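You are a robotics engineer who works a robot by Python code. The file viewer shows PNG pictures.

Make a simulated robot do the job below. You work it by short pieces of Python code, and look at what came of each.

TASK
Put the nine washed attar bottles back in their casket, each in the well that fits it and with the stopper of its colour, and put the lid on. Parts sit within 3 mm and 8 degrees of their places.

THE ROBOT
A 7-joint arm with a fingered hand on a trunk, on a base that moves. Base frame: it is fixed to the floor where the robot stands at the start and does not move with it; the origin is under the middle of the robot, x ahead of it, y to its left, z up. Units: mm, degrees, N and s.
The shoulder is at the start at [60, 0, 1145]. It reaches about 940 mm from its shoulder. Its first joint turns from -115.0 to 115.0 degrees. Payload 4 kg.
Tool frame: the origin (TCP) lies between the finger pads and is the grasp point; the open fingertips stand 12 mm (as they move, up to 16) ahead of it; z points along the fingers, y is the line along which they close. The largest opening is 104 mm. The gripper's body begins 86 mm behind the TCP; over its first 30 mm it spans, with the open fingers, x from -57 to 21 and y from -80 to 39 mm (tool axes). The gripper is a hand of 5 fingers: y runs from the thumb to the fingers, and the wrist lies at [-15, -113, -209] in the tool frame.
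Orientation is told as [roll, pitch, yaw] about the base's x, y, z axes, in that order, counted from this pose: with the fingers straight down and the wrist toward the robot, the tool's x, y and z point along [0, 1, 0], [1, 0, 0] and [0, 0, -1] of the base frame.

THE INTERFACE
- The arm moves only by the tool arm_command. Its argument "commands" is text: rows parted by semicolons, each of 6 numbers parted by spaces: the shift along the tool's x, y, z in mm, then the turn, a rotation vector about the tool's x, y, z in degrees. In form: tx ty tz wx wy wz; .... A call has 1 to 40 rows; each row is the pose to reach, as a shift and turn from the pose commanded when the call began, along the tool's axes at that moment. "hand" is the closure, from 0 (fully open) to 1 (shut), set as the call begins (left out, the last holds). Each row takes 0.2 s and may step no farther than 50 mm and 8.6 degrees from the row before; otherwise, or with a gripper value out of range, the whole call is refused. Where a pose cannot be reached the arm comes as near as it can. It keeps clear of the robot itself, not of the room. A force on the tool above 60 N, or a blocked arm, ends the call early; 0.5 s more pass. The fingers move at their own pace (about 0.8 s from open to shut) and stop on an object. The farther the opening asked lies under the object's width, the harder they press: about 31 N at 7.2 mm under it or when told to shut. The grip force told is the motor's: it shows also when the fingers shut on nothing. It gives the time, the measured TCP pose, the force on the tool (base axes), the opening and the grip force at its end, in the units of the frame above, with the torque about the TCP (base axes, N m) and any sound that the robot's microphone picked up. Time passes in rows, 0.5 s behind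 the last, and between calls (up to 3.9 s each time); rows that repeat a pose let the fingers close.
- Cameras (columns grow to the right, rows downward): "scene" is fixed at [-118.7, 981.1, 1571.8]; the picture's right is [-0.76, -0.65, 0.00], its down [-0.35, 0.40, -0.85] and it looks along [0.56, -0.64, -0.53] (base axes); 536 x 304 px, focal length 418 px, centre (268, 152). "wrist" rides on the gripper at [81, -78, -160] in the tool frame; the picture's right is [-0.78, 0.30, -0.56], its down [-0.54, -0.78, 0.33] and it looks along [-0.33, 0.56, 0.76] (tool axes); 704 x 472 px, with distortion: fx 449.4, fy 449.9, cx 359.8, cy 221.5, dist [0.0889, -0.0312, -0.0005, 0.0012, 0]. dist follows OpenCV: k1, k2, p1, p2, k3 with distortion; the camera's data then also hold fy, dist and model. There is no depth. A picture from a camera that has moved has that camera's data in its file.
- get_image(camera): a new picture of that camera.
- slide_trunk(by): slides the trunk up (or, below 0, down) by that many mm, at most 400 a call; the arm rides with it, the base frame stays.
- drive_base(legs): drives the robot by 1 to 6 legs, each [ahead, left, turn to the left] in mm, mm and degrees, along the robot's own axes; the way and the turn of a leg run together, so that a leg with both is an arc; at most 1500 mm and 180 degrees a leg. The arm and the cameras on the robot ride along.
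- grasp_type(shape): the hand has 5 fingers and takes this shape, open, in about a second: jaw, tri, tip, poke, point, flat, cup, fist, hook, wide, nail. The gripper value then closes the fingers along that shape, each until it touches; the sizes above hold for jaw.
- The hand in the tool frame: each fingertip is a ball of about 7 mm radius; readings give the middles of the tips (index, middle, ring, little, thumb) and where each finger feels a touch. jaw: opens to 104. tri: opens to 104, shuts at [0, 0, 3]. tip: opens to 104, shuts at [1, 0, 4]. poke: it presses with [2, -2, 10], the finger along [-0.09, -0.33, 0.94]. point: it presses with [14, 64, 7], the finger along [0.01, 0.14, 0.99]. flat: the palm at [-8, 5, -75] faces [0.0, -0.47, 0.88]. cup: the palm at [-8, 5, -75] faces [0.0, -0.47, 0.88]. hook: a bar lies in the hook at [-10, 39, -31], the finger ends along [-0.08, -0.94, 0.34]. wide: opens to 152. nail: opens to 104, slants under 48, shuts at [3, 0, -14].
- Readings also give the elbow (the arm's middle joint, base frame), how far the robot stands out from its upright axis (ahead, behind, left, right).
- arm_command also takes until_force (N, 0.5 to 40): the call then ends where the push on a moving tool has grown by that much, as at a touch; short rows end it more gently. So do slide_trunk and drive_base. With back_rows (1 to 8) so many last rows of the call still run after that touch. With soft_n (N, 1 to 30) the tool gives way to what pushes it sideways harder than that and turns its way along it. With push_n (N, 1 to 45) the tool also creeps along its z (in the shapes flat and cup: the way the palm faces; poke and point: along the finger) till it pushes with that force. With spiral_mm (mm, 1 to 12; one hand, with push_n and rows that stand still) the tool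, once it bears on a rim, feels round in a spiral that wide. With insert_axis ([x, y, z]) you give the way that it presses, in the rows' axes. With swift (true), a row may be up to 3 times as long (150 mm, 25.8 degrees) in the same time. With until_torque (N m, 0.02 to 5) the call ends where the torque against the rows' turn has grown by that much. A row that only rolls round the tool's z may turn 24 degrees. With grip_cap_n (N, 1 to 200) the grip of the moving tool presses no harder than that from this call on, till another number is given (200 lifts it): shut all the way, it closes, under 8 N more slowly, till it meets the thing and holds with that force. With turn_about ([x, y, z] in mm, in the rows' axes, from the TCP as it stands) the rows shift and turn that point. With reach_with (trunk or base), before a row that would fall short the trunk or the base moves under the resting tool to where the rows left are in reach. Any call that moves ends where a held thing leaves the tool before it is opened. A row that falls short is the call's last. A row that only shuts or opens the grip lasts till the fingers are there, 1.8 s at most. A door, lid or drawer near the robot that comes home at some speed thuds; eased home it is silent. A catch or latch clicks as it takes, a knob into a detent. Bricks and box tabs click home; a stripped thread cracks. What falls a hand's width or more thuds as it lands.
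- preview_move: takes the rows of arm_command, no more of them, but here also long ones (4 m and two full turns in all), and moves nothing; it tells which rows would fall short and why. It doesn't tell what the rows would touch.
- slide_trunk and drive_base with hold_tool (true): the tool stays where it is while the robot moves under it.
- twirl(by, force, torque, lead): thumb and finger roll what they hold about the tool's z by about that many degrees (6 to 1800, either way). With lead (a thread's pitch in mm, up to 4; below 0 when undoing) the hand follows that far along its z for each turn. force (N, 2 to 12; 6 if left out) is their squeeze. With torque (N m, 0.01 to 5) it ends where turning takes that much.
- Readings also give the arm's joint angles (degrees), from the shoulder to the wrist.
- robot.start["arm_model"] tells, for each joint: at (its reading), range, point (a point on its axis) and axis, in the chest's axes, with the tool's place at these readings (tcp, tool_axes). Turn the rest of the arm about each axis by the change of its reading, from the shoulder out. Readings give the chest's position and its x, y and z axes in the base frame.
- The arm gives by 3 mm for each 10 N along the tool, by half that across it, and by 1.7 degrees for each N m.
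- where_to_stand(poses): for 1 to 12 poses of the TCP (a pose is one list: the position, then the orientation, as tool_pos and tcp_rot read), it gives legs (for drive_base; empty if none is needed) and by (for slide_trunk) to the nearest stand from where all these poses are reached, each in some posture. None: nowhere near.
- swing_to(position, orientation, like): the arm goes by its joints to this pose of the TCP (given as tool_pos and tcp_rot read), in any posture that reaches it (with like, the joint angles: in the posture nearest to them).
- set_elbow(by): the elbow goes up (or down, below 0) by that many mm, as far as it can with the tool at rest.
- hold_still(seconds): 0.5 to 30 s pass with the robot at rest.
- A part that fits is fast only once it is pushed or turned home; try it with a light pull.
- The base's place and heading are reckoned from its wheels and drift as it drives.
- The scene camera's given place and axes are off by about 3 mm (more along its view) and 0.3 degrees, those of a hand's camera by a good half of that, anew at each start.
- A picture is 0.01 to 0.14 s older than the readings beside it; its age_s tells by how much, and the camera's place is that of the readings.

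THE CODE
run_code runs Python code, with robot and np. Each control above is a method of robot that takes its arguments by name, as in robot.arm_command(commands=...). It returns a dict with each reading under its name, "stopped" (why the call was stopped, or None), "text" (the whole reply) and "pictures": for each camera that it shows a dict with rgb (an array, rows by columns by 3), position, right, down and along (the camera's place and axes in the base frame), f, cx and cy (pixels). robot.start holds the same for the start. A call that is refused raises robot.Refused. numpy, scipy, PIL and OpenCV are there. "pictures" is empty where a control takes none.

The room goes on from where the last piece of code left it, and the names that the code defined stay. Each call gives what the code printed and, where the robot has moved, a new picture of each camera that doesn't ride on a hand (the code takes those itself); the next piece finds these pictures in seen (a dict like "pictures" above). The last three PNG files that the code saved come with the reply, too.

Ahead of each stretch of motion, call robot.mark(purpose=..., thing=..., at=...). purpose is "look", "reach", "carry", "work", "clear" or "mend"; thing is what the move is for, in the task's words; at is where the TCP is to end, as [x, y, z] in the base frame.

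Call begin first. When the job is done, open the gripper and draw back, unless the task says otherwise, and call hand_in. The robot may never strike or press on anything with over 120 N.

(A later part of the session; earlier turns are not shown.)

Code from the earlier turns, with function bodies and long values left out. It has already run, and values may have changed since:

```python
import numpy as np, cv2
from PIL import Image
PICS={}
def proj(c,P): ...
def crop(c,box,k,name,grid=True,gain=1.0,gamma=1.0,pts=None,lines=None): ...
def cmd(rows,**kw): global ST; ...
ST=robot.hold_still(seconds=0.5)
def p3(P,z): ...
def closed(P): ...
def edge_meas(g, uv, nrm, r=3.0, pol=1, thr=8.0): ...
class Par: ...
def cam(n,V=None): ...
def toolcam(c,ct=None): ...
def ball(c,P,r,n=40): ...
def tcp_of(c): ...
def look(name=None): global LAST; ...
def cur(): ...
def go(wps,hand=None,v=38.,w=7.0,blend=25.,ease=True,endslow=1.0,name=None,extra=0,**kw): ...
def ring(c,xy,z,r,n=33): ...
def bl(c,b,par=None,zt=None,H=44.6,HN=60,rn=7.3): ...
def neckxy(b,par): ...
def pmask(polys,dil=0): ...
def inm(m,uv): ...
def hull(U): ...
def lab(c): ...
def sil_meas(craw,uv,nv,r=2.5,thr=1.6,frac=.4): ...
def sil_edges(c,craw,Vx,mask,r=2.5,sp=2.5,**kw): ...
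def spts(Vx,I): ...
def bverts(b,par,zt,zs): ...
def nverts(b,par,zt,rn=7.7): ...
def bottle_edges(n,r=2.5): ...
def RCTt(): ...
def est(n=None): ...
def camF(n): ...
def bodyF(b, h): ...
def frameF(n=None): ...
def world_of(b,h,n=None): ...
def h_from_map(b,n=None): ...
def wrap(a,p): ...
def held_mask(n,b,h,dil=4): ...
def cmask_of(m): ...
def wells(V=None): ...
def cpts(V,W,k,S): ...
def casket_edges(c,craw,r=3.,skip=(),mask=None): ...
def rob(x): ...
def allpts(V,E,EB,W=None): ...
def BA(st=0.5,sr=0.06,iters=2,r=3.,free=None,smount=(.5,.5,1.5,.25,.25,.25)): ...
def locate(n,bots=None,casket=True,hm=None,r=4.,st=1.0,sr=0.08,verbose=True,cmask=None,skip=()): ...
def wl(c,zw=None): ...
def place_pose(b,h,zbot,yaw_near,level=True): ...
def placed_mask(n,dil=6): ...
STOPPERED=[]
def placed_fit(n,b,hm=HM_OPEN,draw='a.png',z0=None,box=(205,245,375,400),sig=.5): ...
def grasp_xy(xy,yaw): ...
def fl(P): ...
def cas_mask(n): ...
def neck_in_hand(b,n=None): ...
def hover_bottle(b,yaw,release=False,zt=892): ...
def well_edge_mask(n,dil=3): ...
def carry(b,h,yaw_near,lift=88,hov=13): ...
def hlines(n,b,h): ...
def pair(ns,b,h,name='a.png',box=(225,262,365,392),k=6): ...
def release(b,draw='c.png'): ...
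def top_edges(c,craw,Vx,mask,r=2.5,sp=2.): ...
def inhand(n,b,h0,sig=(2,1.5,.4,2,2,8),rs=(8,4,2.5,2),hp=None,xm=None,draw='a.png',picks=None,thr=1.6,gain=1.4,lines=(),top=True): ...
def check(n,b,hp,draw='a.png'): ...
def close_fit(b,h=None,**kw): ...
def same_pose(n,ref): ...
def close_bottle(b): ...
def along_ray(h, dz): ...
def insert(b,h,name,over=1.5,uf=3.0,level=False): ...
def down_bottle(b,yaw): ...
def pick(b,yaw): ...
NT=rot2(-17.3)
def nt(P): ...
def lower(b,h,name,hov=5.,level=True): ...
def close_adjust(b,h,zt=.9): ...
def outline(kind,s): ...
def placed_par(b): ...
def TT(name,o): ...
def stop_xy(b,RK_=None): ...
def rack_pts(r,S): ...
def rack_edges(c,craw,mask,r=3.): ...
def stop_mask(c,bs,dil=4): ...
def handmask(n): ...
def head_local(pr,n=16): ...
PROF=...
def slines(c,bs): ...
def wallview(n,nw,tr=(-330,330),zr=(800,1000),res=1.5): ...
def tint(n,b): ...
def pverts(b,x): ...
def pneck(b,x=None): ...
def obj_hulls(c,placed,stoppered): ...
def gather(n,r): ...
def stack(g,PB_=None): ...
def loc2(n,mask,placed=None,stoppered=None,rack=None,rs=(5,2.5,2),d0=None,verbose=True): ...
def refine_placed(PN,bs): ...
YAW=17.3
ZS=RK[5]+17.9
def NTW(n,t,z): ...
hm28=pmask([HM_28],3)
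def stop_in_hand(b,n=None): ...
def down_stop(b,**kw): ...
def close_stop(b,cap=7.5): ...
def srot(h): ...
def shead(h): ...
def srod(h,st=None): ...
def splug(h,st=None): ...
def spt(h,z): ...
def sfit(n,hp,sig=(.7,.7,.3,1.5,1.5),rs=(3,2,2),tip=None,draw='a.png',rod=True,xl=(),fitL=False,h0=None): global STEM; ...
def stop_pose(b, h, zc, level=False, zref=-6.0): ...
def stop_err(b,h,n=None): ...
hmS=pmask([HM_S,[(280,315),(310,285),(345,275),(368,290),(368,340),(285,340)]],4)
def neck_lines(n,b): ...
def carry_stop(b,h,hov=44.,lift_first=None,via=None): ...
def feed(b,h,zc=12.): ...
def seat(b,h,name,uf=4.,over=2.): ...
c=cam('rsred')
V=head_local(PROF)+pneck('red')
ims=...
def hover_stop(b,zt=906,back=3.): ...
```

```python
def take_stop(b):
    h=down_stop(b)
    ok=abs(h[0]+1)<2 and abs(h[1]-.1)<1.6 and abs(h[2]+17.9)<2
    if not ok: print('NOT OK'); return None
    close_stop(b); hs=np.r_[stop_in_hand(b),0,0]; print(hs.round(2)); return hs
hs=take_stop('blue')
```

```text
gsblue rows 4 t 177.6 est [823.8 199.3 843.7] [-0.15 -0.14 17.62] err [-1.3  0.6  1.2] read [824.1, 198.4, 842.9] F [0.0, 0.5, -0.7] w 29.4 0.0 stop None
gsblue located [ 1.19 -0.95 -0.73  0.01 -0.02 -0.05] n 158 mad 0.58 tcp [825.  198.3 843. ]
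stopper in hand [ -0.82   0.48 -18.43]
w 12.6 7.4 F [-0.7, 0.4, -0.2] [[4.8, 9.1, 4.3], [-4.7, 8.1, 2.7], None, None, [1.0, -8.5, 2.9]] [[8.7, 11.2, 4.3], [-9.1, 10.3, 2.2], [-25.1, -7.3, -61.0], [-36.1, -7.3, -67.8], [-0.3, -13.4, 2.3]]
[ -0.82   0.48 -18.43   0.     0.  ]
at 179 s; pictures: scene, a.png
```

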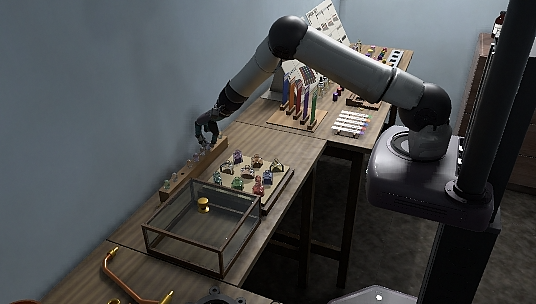

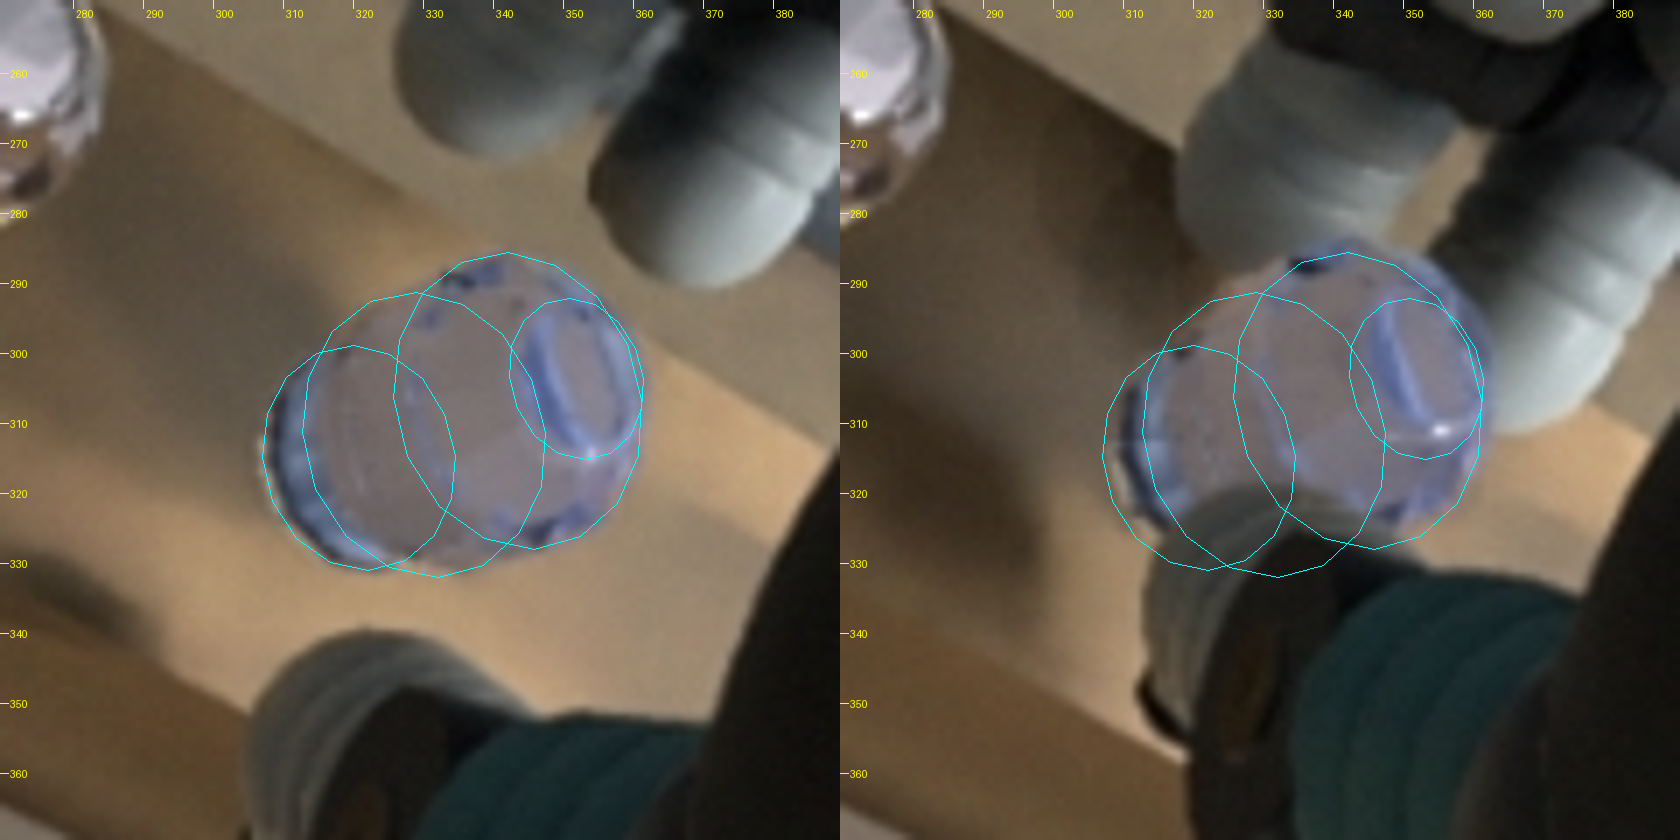

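```python
b='blue'
carry_stop(b,hs)
hs2=sfit('os'+b,hs,sig=(.7,.7,.4,1.5,1.5),rs=(3,2.5,2),xl=neck_lines('os'+b,b)); stop_err(b,hs2)
```

```text
osblue rows 14 t 182.6 est [560.1 201.6 915.8] [ 0.06  0.31 16.95] err [0.9 2.8 0.9] read [560.1, 201.3, 917.4] F [0.4, 0.1, -0.3] w 10.9 7.3 stop None
osblue located [ 0.39  0.02  0.38  0.04 -0.01 -0.03] n 332 mad 0.15 tcp [560.4 201.5 916.2]
osblue stopper in hand [  0.06   0.48 -18.26   0.48   1.23] n 21 28 mad 0.36
collar [ 1.9   2.93 45.46] plug end [ 1.67  2.93 37.17] tip [ 0.93  2.96 11.43]
at 183 s; pictures: scene, a.png
```

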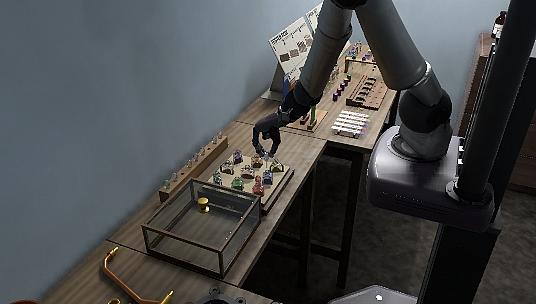

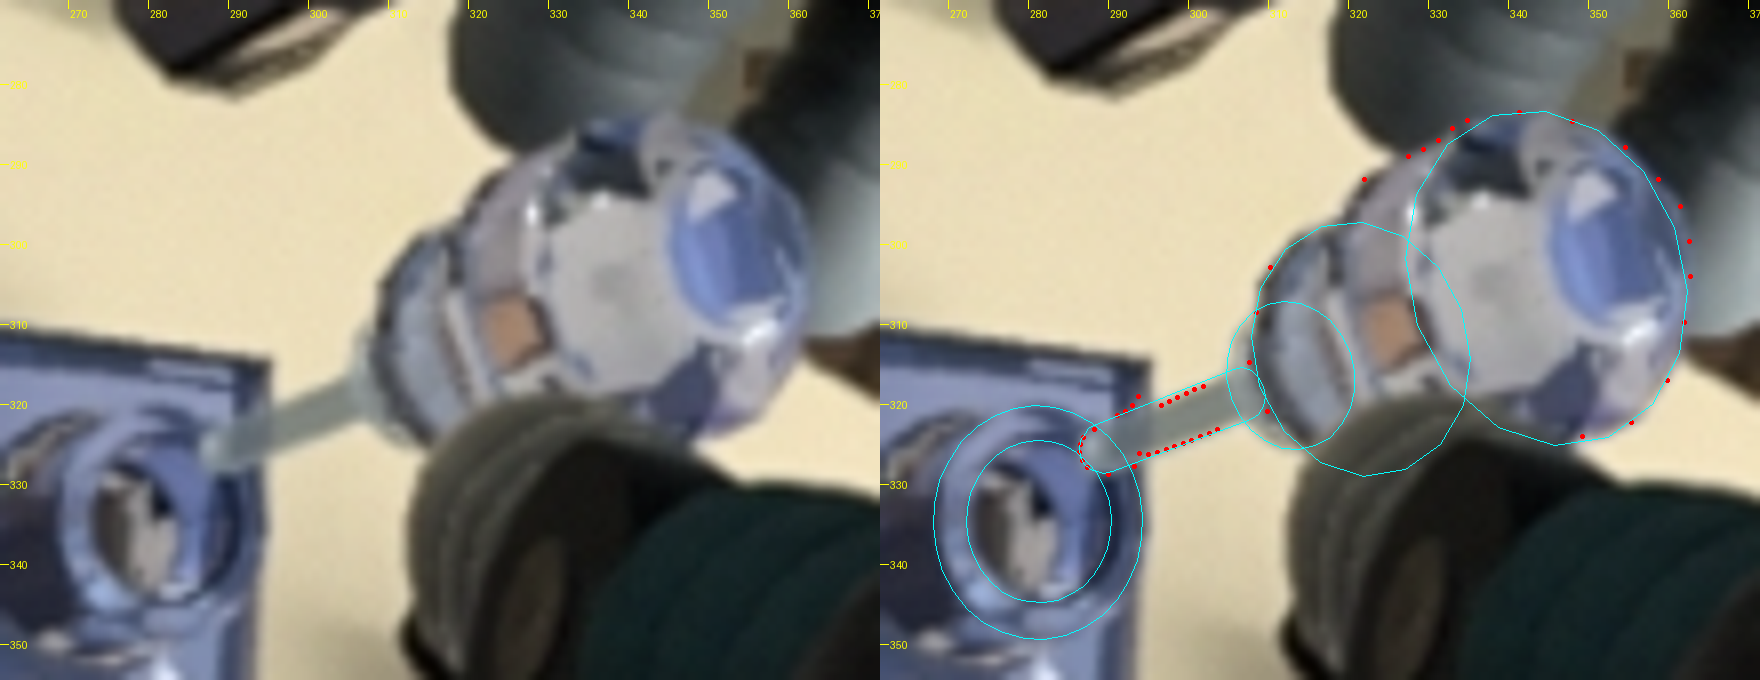

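```python
look('os2'+b); loc2('os2'+b,hmS); stop_err(b,hs2)
```

```text
os2blue located [ 0.4   0.02  0.38  0.04 -0.01 -0.03] n 332 mad 0.14 tcp [560.4 201.5 916.2]
collar [ 1.91  2.92 45.47] plug end [ 1.67  2.93 37.17] tip [ 0.93  2.96 11.43]
at 183 s; pictures: none, as the robot has not moved
```

```python
def feed(b,h,zc=12.):
    P,R=est(); Pp,Rp=stop_pose(b,h,zc,zref=-8); Pm,_=stop_pose(b,h,38,zref=-18)
    go([(Pm,Rp),(Pp,Rp)],name='fs'+b,v=9,blend=3,until_force=3)
    loc2('fs'+b,hmS); return stop_err(b,h)
feed(b,hs2)
hs3=sfit('fs'+b,hs2,sig=(.4,.4,.3,.7,.7),rs=(2.5,2),rod=False,xl=neck_lines('fs'+b,b)); stop_err(b,hs3)
```

```text
fsblue rows 6 t 184.5 est [557.  199.6 882.5] [ 0.29 -0.08 17.48] err [-1.6  1.1 -0.2] read [558.4, 199.4, 884.4] F [0.0, 0.3, 0.1] w 10.9 7.8 stop None
fsblue located [ 0.98 -0.28  0.32  0.   -0.02  0.03] n 319 mad 0.2 tcp [558.  199.2 882.9]
collar [-0.37  0.78 12.15] plug end [-0.56  0.83  3.85] tip [ -1.15   0.99 -21.89]
fsblue stopper in hand [  0.1    0.51 -18.23   0.61   1.42] n 20 0 mad 0.55
collar [-0.33  0.82 12.18] plug end [-0.56  0.89  3.88] tip [ -1.25   1.07 -21.86]
at 185 s; pictures: scene, a.png
```

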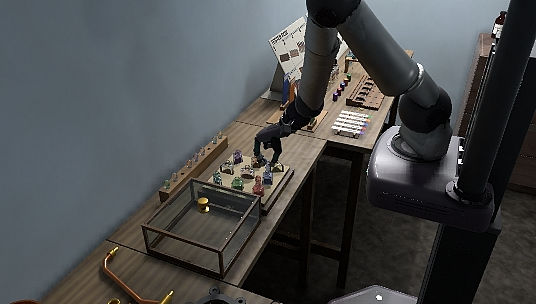

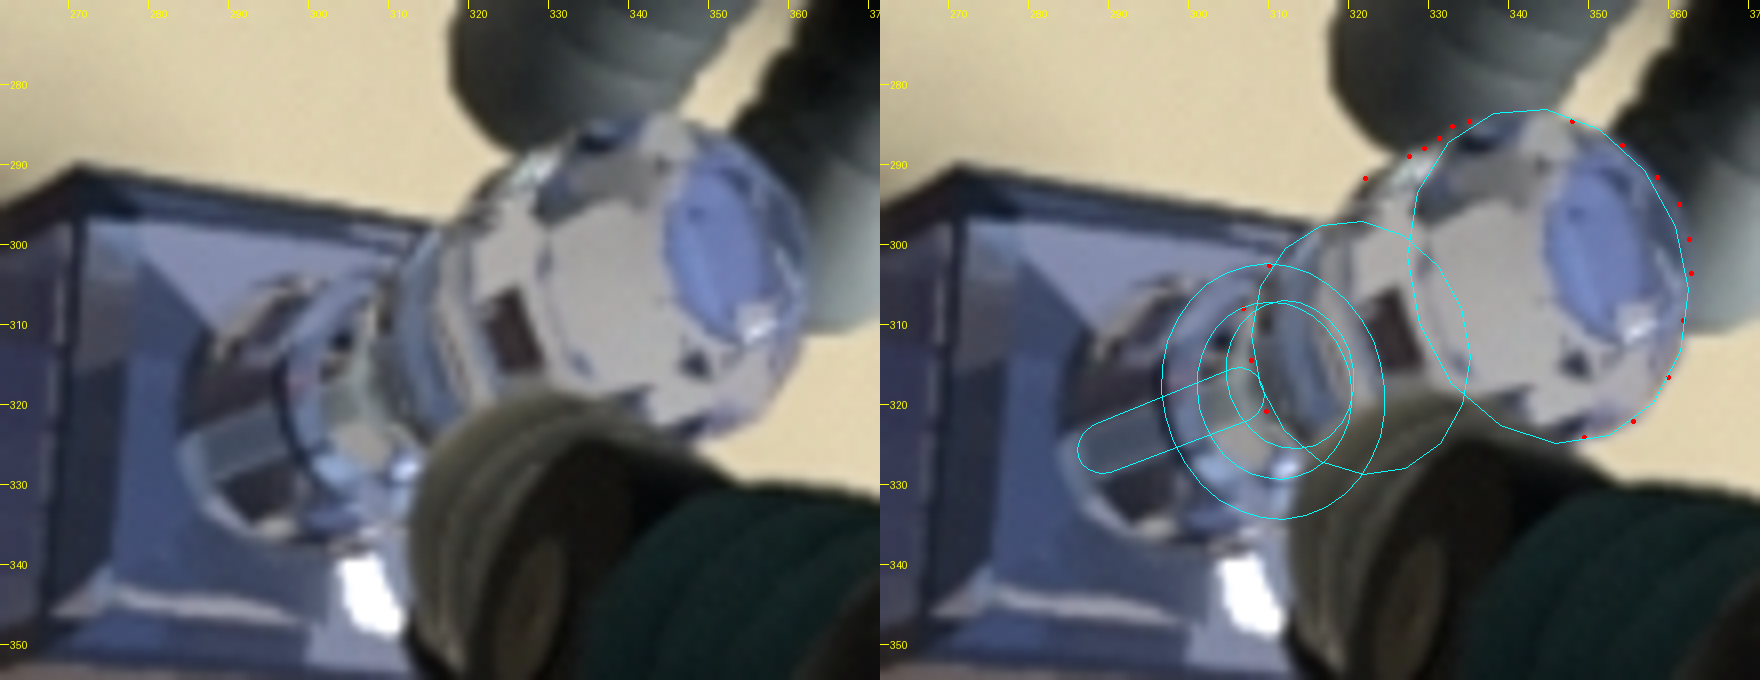

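```python
robot.mark(purpose='work',thing='blue stopper',at=fl(stop_pose(b,hs3,0)[0]))
seat(b,hs3,'ss'+b); print(ST.get('heard'))
```

```text
ssblue located [ 0.77  0.45 -0.75 -0.01  0.01 -0.01] n 325 mad 0.2 tcp [559.2 198.4 870.3]
t 187.2 stop stopped in row 9: the force on the tool changed by as much as was asked; the commanded pose now lies on the row's line, as far along as the tool got F [0.7, 1.0, 1.2] w 12.3 7.1 None
collar [ 0.82 -0.06 -0.39] plug end [ 0.6  -0.01 -8.69] tip [ -0.08   0.15 -34.43]
snap
at 187 s; pictures: scene, a.png
```

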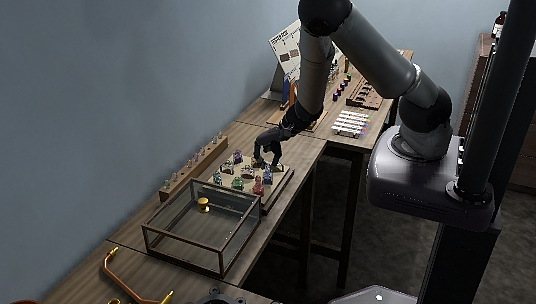

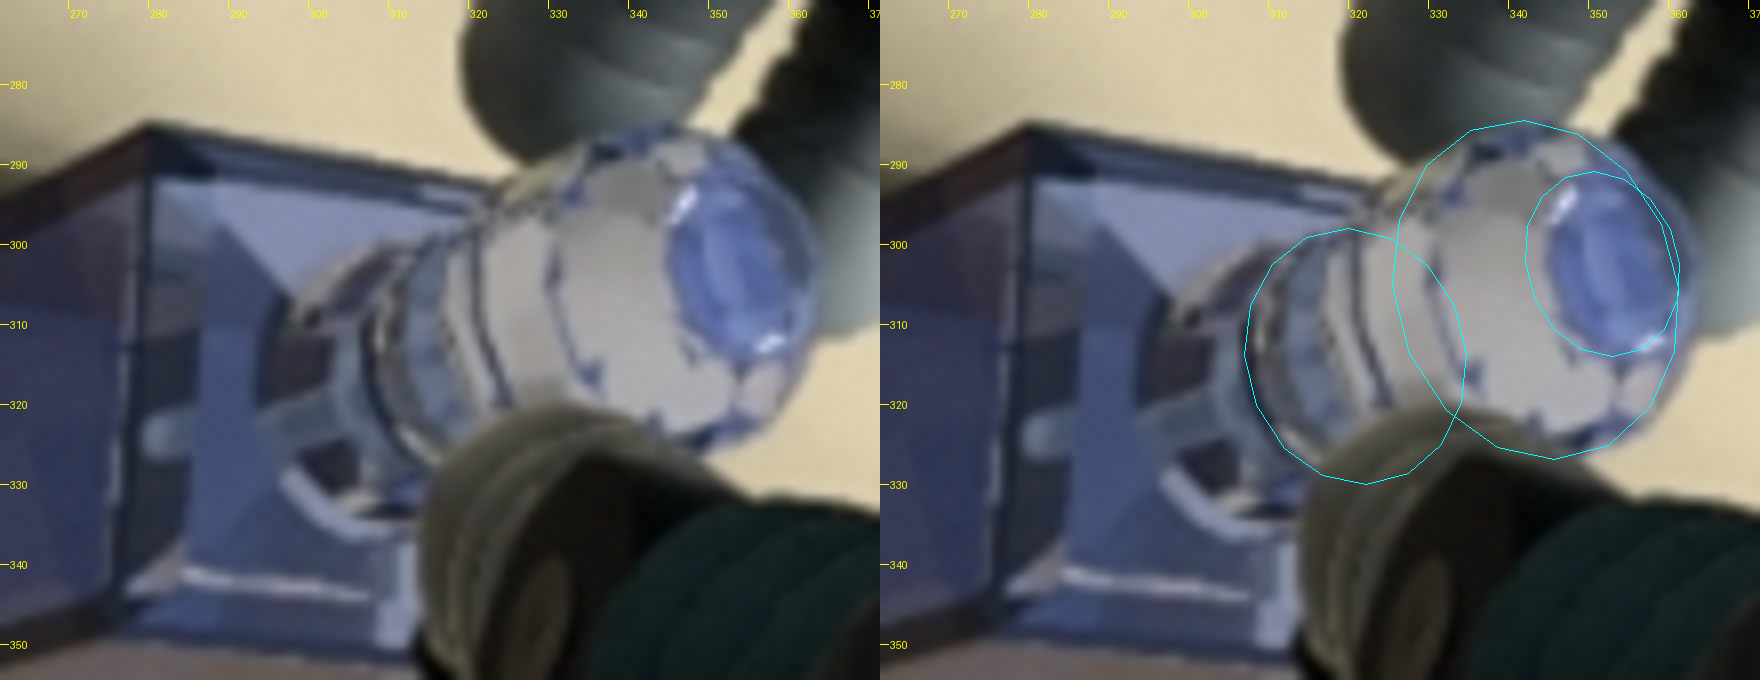

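```python
def release_stop(b):
    robot.mark(purpose='clear',thing=b+' stopper',at=fl(est()[0]+[0,0,25]))
    cmd(np.zeros((1,6)),hand=0.72); n='rs'+b; look(n); STOPPERED.append(b); loc2(n,hm28)
    print('F',ST['force'],'w',ST['gripper_width'])
    c=cam(n); V=head_local(PROF)+pneck(b)
    ims=[crop(PICS[n],(252,260,392,400),5,None,gain=1.4,lines=L_) for L_ in (None,[proj(c,closed(V[i*16:i*16+16])) for i in (0,2,3)]+wl(c))]
    Image.fromarray(np.hstack([np.array(i) for i in ims])).save('b.png')
    return ST['gripper_width']>26
if release_stop('blue'): hover_stop('yellow')
```

```text
rsblue located [ 0.6   0.45 -0.67  0.01  0.01 -0.01] n 339 mad 0.21 tcp [558.5 197.8 870.1]
F [0.9, 0.3, 0.3] w 31.4
hsyellow rows 13 t 191.9 est [846.2 119.3 867.6] [-0.13 -0.04 17.5 ] err [ 0.2 -2.1  1.2] read [846.5, 120.0, 866.9] F [0.1, -0.1, -0.2] w 31.4 0.1 stop None
hsyellow located [ 0.19 -0.3  -1.17 -0.   -0.    0.01] n 126 mad 0.41 tcp [846.4 119.  866.5]
stopper in hand [  2.28   2.63 -41.92]
at 192 s; pictures: scene, b.png, a.png
```

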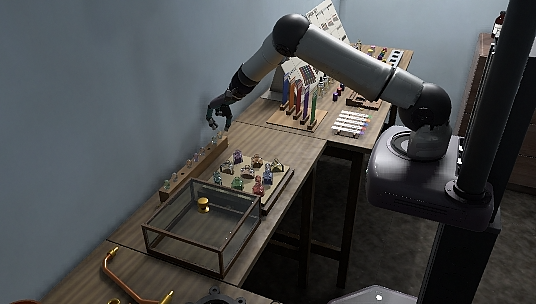

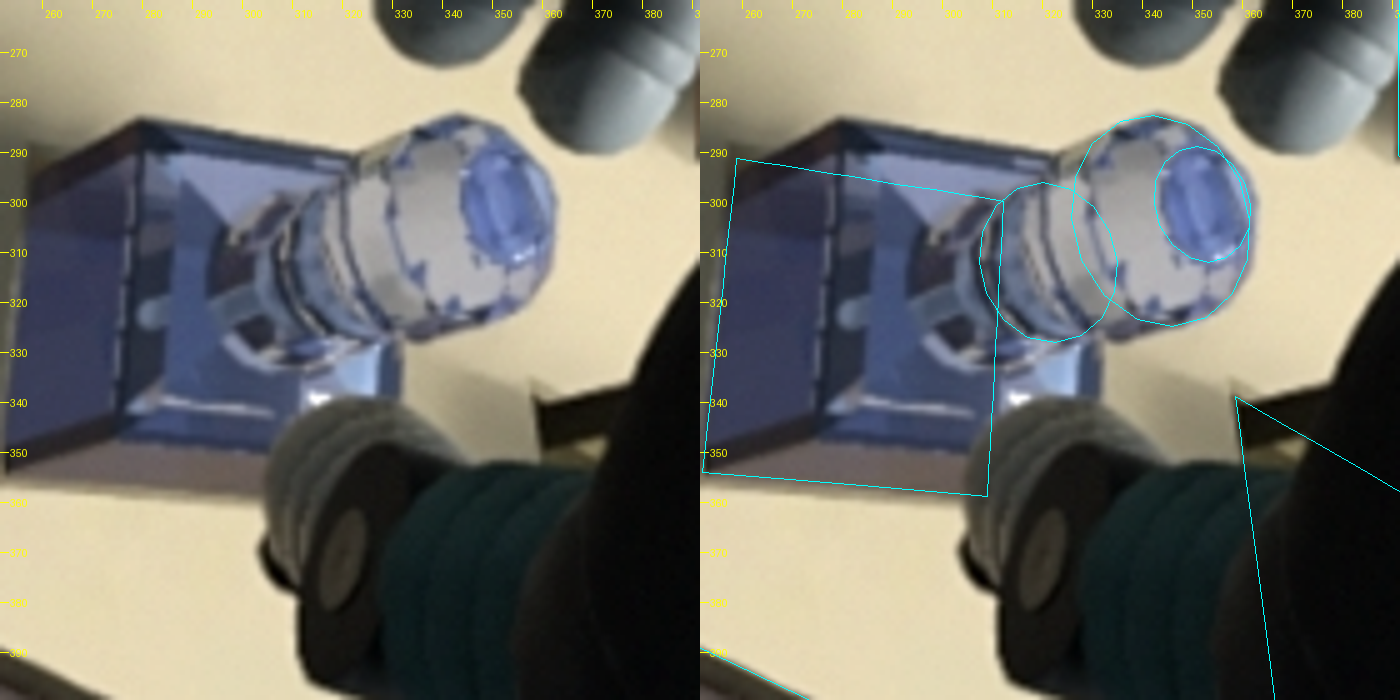

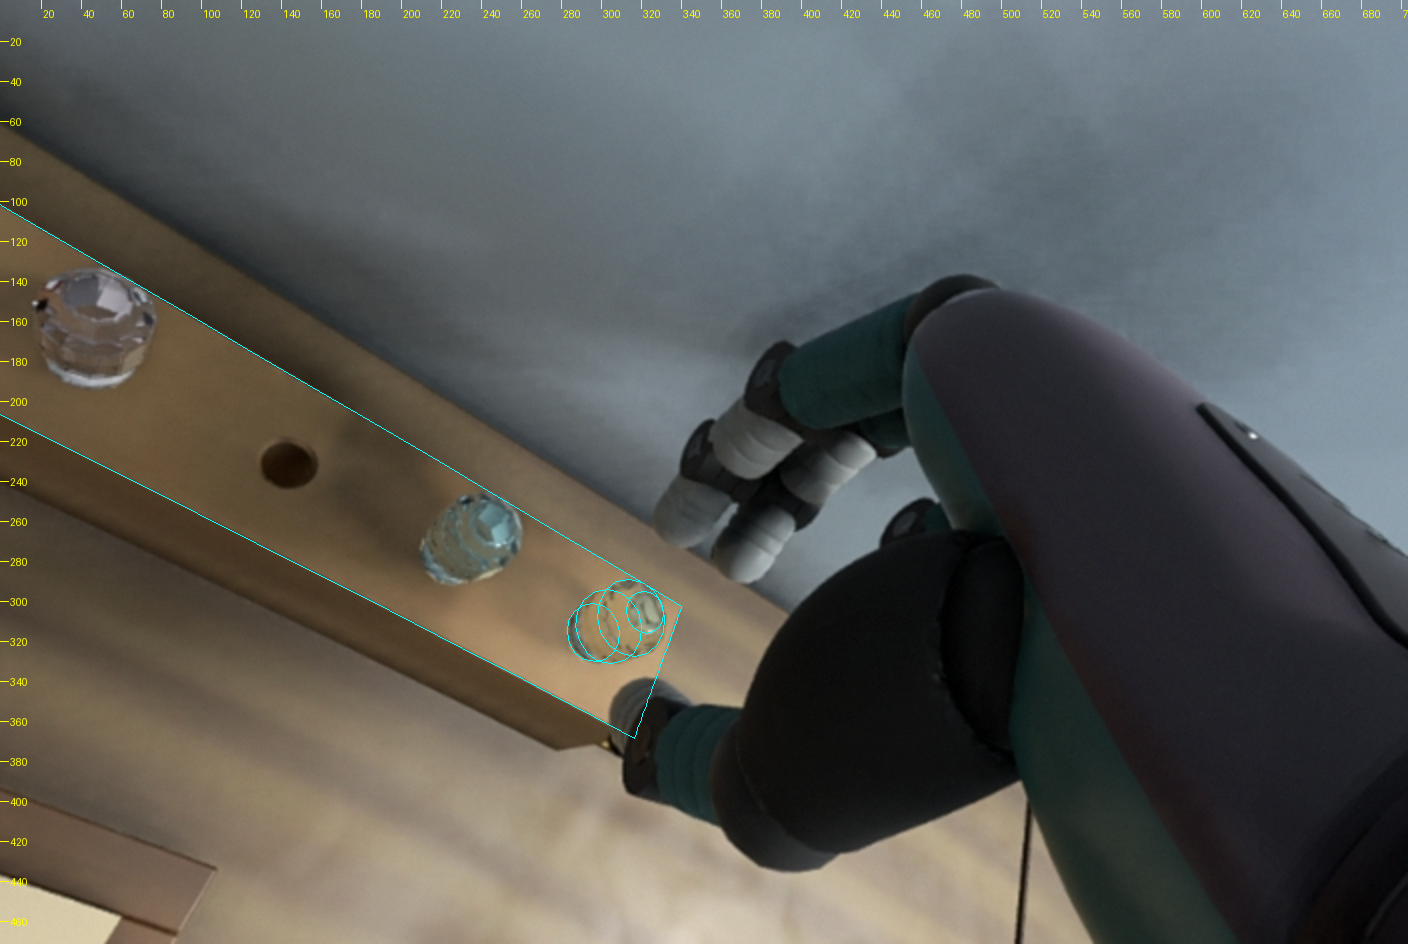

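```python
b='yellow'; hs=take_stop(b)
```

```text
gsyellow rows 4 t 193.0 est [849.3 122.7 842.4] [-0.11  0.12 16.95] err [ 0.5  0.4 -0.1] read [849.1, 124.6, 843.3] F [-0.3, -0.1, 0.3] w 31.4 0.1 stop None
gsyellow located [-0.13  0.04 -0.48 -0.01 -0.    0.01] n 126 mad 0.62 tcp [849.2 122.7 841.9]
stopper in hand [ -1.5   -0.19 -17.37]
w 12.0 3.2 F [-0.6, 0.0, -0.1] [[4.4, 5.7, 5.1], None, None, None, [-0.6, -9.8, 2.1]] [[8.8, 8.3, 4.7], [-8.7, 13.0, 3.5], [-24.7, -6.8, -55.1], [-36.6, -8.4, -62.0], [0.5, -15.8, 2.7]]
[ -1.5   -0.19 -17.37   0.     0.  ]
at 195 s; pictures: scene, a.png
```

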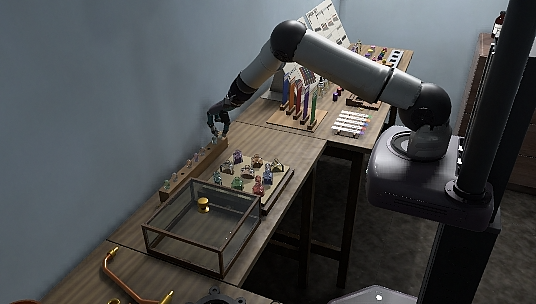

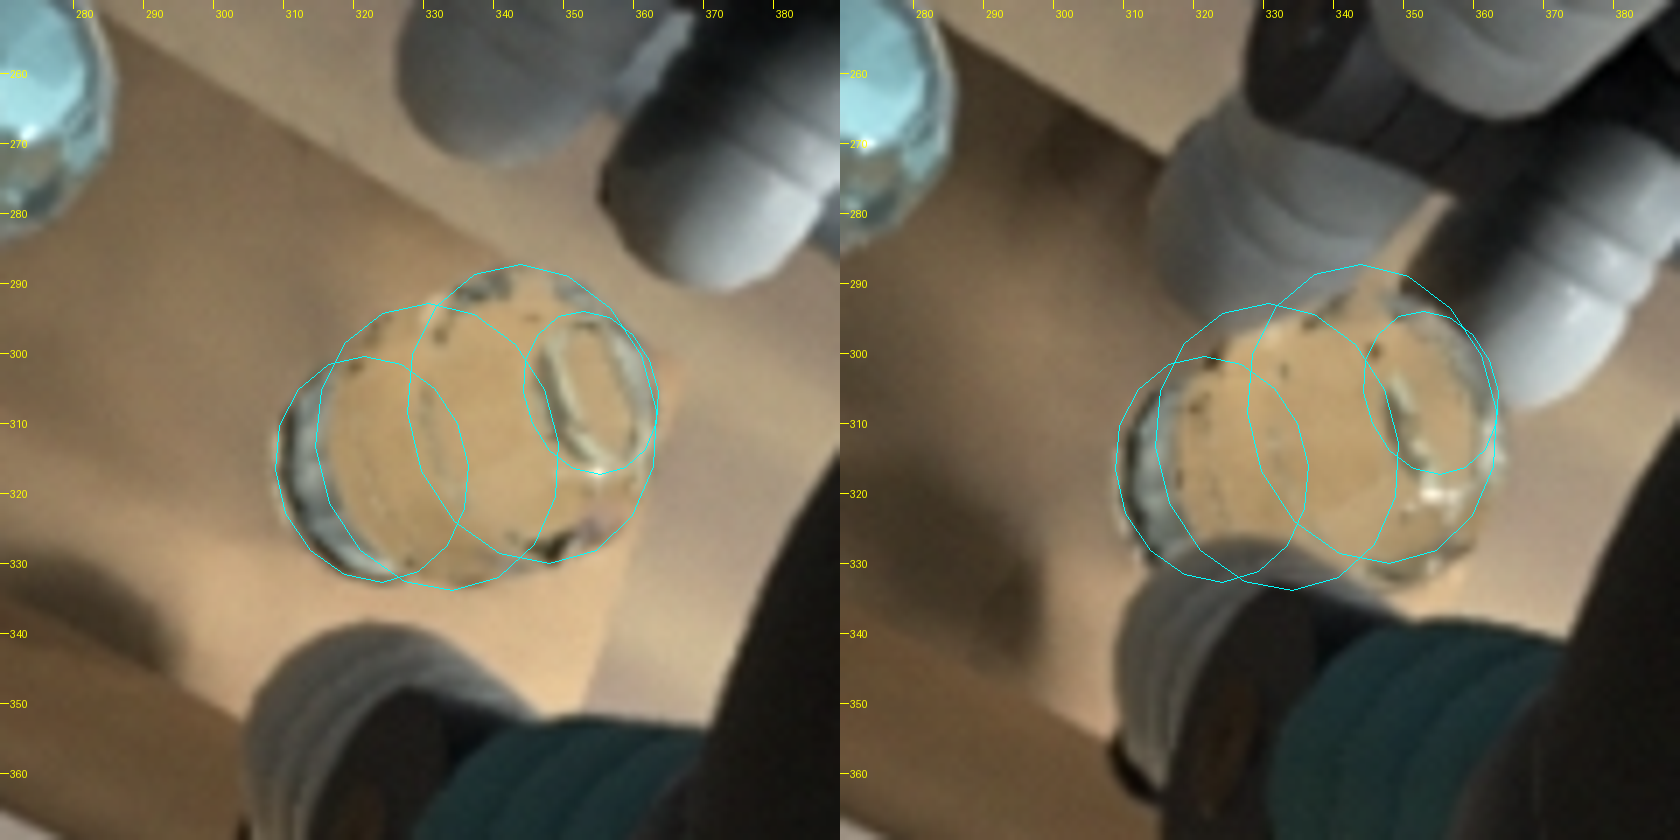

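```python
r=robot.get_image(camera='wrist'); print(r['text'])
look('cs2'+b); same_pose('cs2'+b,'gs'+b)
ims=[crop(PICS[m],(270,250,390,370),5,None,gain=1.5,lines=slines(cam(m),[b])[:4]) for m in ('cs'+b,'cs2'+b,'csblue')]
Image.fromarray(np.hstack([np.array(i) for i in ims])).save('a.png')
```

```text
taken
at 195 s; pictures: a.png
```

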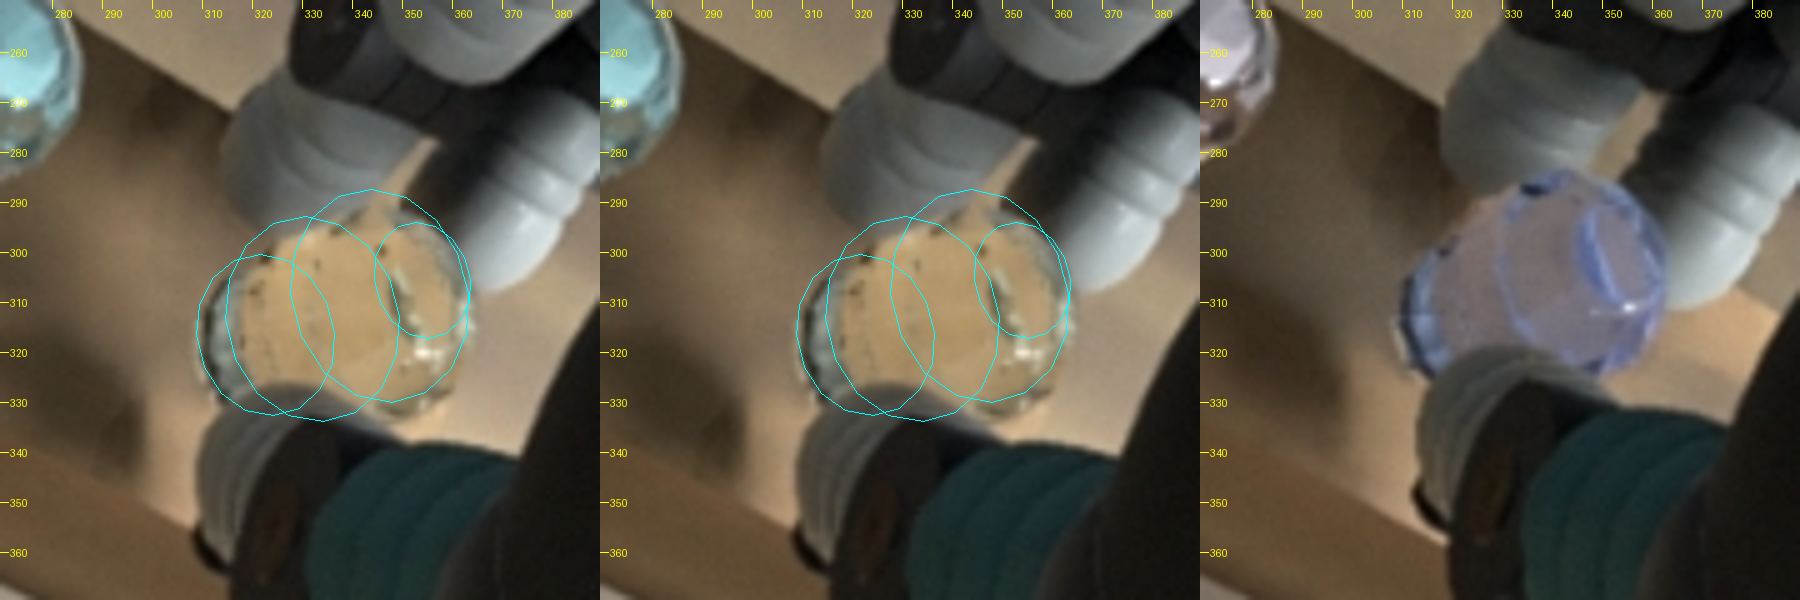

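```python
cmd(np.zeros((1,6)),hand=1.0,grip_cap_n=9); n=look('cs3'+b); same_pose(n,'gs'+b)
print('t',ST['time_s'],'w',ST['gripper_width'],ST['gripper_force'],'F',ST['force'],ST.get('touch'),ST['fingertips'])
ims=[crop(PICS[m],(270,250,390,370),5,None,gain=1.5,lines=slines(cam(m),[b])[:4]) for m in ('cs'+b,'cs3'+b,'csblue')]
Image.fromarray(np.hstack([np.array(i) for i in ims])).save('a.png')
```

```text
t 195.5 w 10.5 6.3 F [0.8, 0.2, 0.1] [[4.9, 6.4, 4.4], [-6.4, 8.2, 3.9], None, None, [-1.2, -8.6, 3.0]] [[8.2, 8.1, 3.7], [-8.8, 12.1, 3.6], [-25.4, -7.0, -63.0], [-36.3, -8.1, -68.1], [-0.6, -15.3, 2.9]]
at 196 s; pictures: scene, a.png
```

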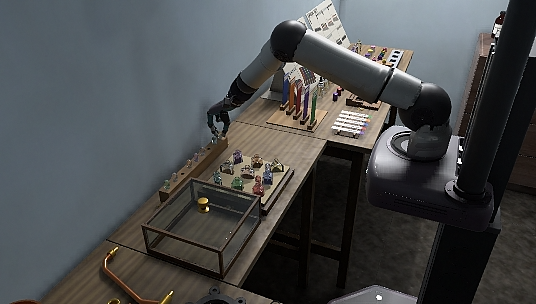

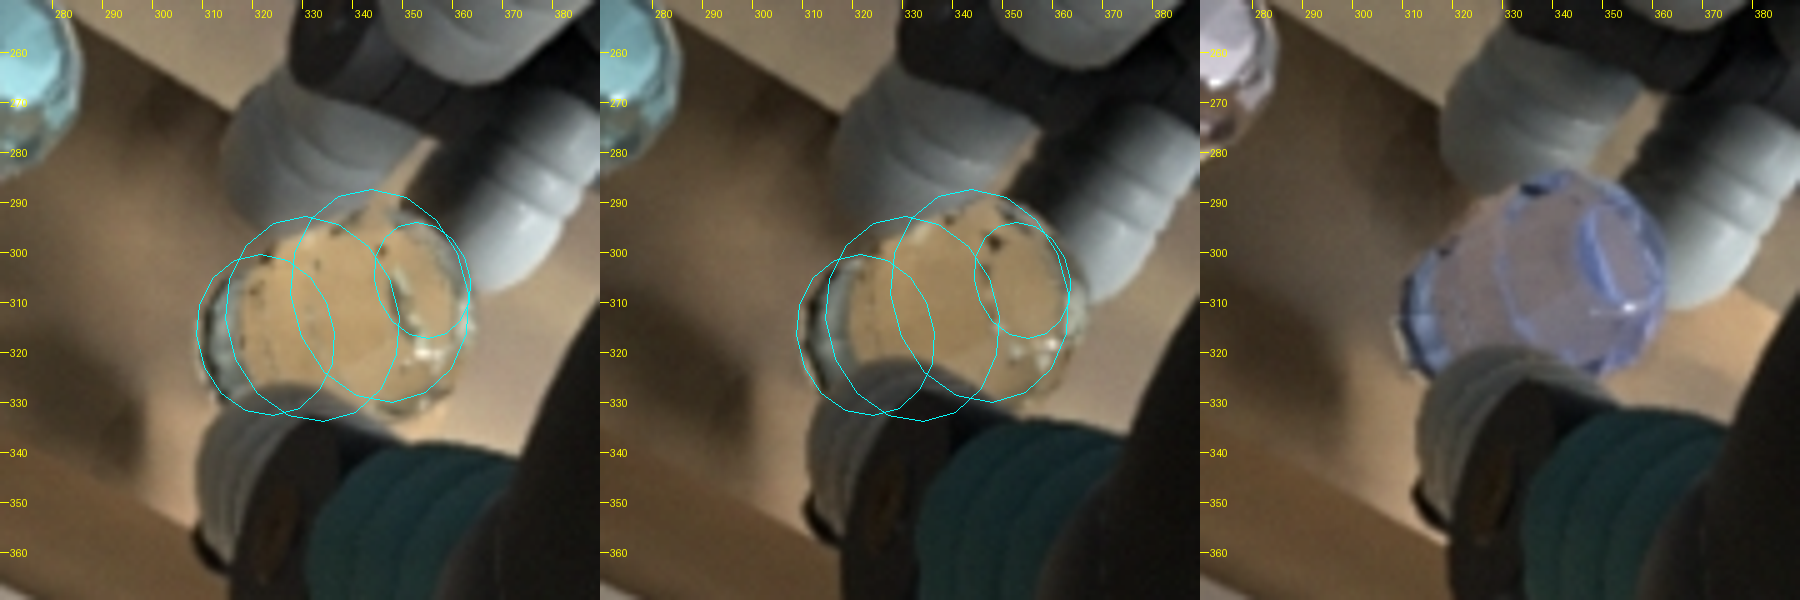

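```python
hs1=sfit('cs3'+b,hs,sig=(.7,.7,.4,3,3),rs=(4,3,2),rod=False,draw='b.png')
carry_stop(b,hs1)
hs2=sfit('os'+b,hs1,sig=(.7,.7,.4,2.5,2.5),rs=(3,2.5,2),xl=neck_lines('os'+b,b)); stop_err(b,hs2)
```

```text
cs3yellow stopper in hand [ -1.8   -0.86 -17.31   4.07  -0.03] n 19 0 mad 0.77
osyellow rows 14 t 198.9 est [580.6 136.1 915. ] [ 0.02 -0.16 17.46] err [ 0.3  1.3 -0. ] read [581.3, 136.6, 916.5] F [-0.4, 0.5, -0.5] w 8.6 6.3 stop None
osyellow located [-0.32 -0.77  0.92  0.06  0.03 -0.03] n 414 mad 0.18 tcp [580.1 135.3 915.8]
osyellow stopper in hand [ -1.86  -0.58 -17.37   3.71  -0.57] n 20 32 mad 0.31
collar [-0.02 -0.3  44.72] plug end [-0.09  0.25 36.44] tip [-0.3   1.95 10.74]
at 199 s; pictures: scene, b.png, a.png
```

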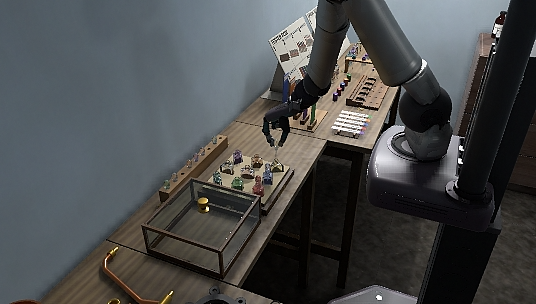

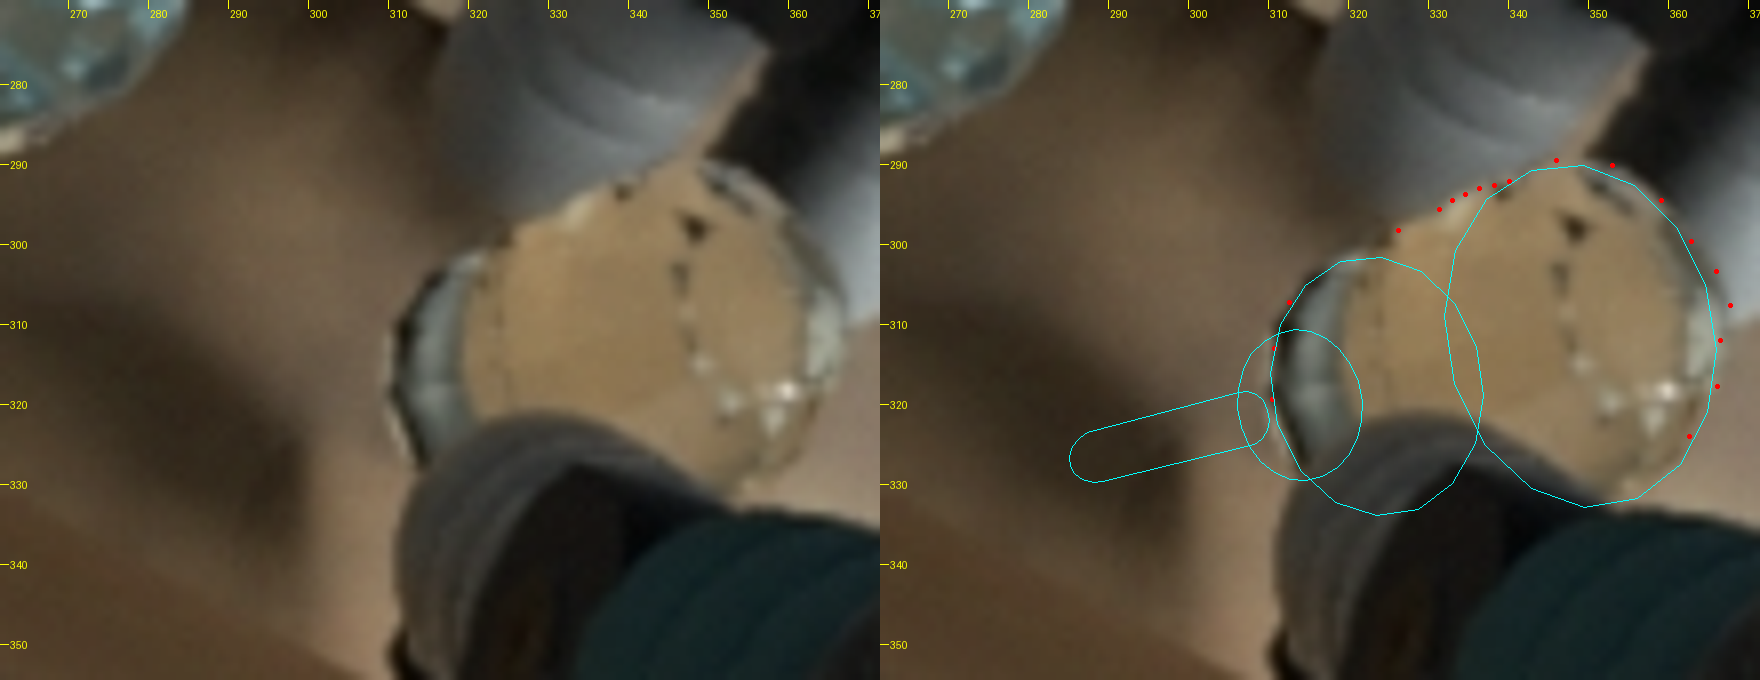

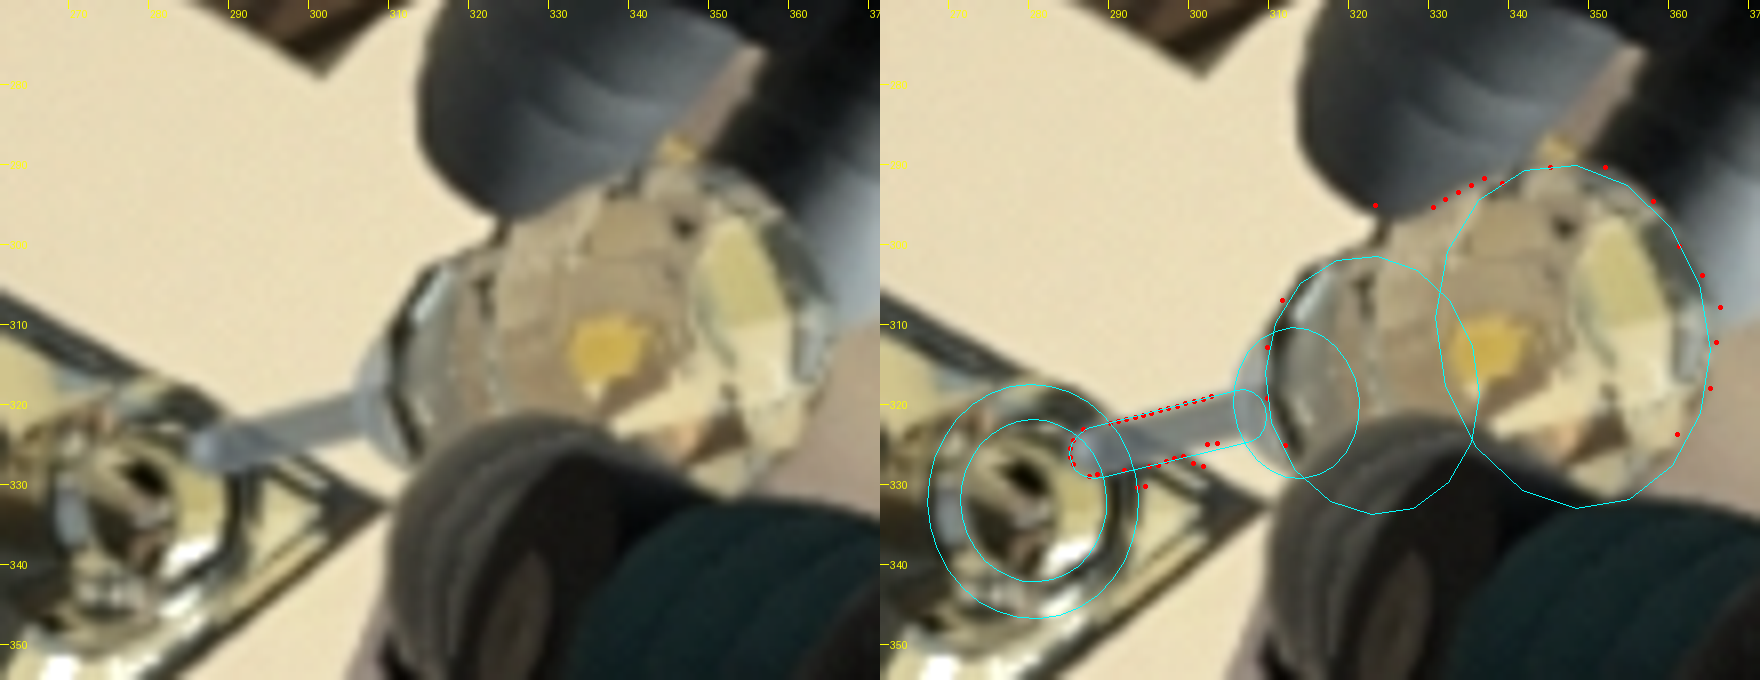

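```python
def feed(b,h,zc=12.,level=None):
    if level is None: level=np.hypot(h[3],h[4])>2
    P,R=est(); Pp,Rp=stop_pose(b,h,zc,level=level,zref=-8); Pm,_=stop_pose(b,h,38,level=level,zref=-18)
    go([(Pm,Rp),(Pp,Rp)],name='fs'+b,v=9,w=3,blend=3,until_force=3)
    loc2('fs'+b,hmS); return stop_err(b,h)
def seat(b,h,name,uf=4.,over=2.,zs0=(10.6,9.2,7.6,5.8,4,2.3,.8,-.6)):
    P,R=est(); P_,F=frameF(); N=pneck(b); z0=(P_+F@spt(h,0)-N)[2]
    zs=[z for z in list(zs0)+[-over] if z<z0-.4]; rows=[]
    if z0<10.5: zs=[z0+.1]+zs
    robot.mark(purpose='work',thing=b+' stopper',at=fl(N+[0,0,-6]-F@spt(h,-6)))
    for z in zs:
        Pp=N+[0,0,z-6]-F@spt(h,-6); d=Pp-P; rows.append(np.r_[R.T@d,0,0,0])
    cmd(np.array(rows),until_force=uf); look(name); loc2(name,hmS,rs=(3,2.5,2))
    print('t',ST['time_s'],'stop',ST['stopped'],'F',ST['force'],'w',ST['gripper_width'],ST['gripper_force'],'HEARD',ST.get('heard')); e=stop_err(b,h)
    c=cam(name); V=head_local(PROF)+pneck(b)
    ims=[crop(PICS[name],(262,270,372,355),8,None,gain=1.4,lines=L_) for L_ in (None,[proj(c,closed(V[i*16:i*16+16])) for i in (0,2,3)])]
    Image.fromarray(np.hstack([np.array(i) for i in ims])).save('a.png'); return e
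feed(b,hs2)
hs3=sfit('fs'+b,hs2,sig=(.3,.3,.2,.5,.5),rs=(2.5,2),rod=False,xl=neck_lines('fs'+b,b)); stop_err(b,hs3)
```

```text
fsyellow rows 7 t 201.0 est [577.9 137.9 883.4] [-3.88  0.62 17.41] err [-2.1  1.2  0.4] read [578.7, 137.1, 884.3] F [0.4, 0.2, -0.1] w 9.4 6.3 stop None
fsyellow located [ 0.78 -0.14 -0.48  0.03  0.06 -0.02] n 324 mad 0.22 tcp [578.5 137.8 882.7]
collar [-1.54  1.07 11.76] plug end [-1.55  1.05  3.46] tip [ -1.58   0.99 -22.3 ]
fsyellow stopper in hand [ -1.75  -0.32 -17.39   3.53  -0.47] n 20 0 mad 1.08
collar [-1.51  1.36 11.71] plug end [-1.52  1.31  3.41] tip [ -1.57   1.15 -22.34]
at 201 s; pictures: scene, a.png
```

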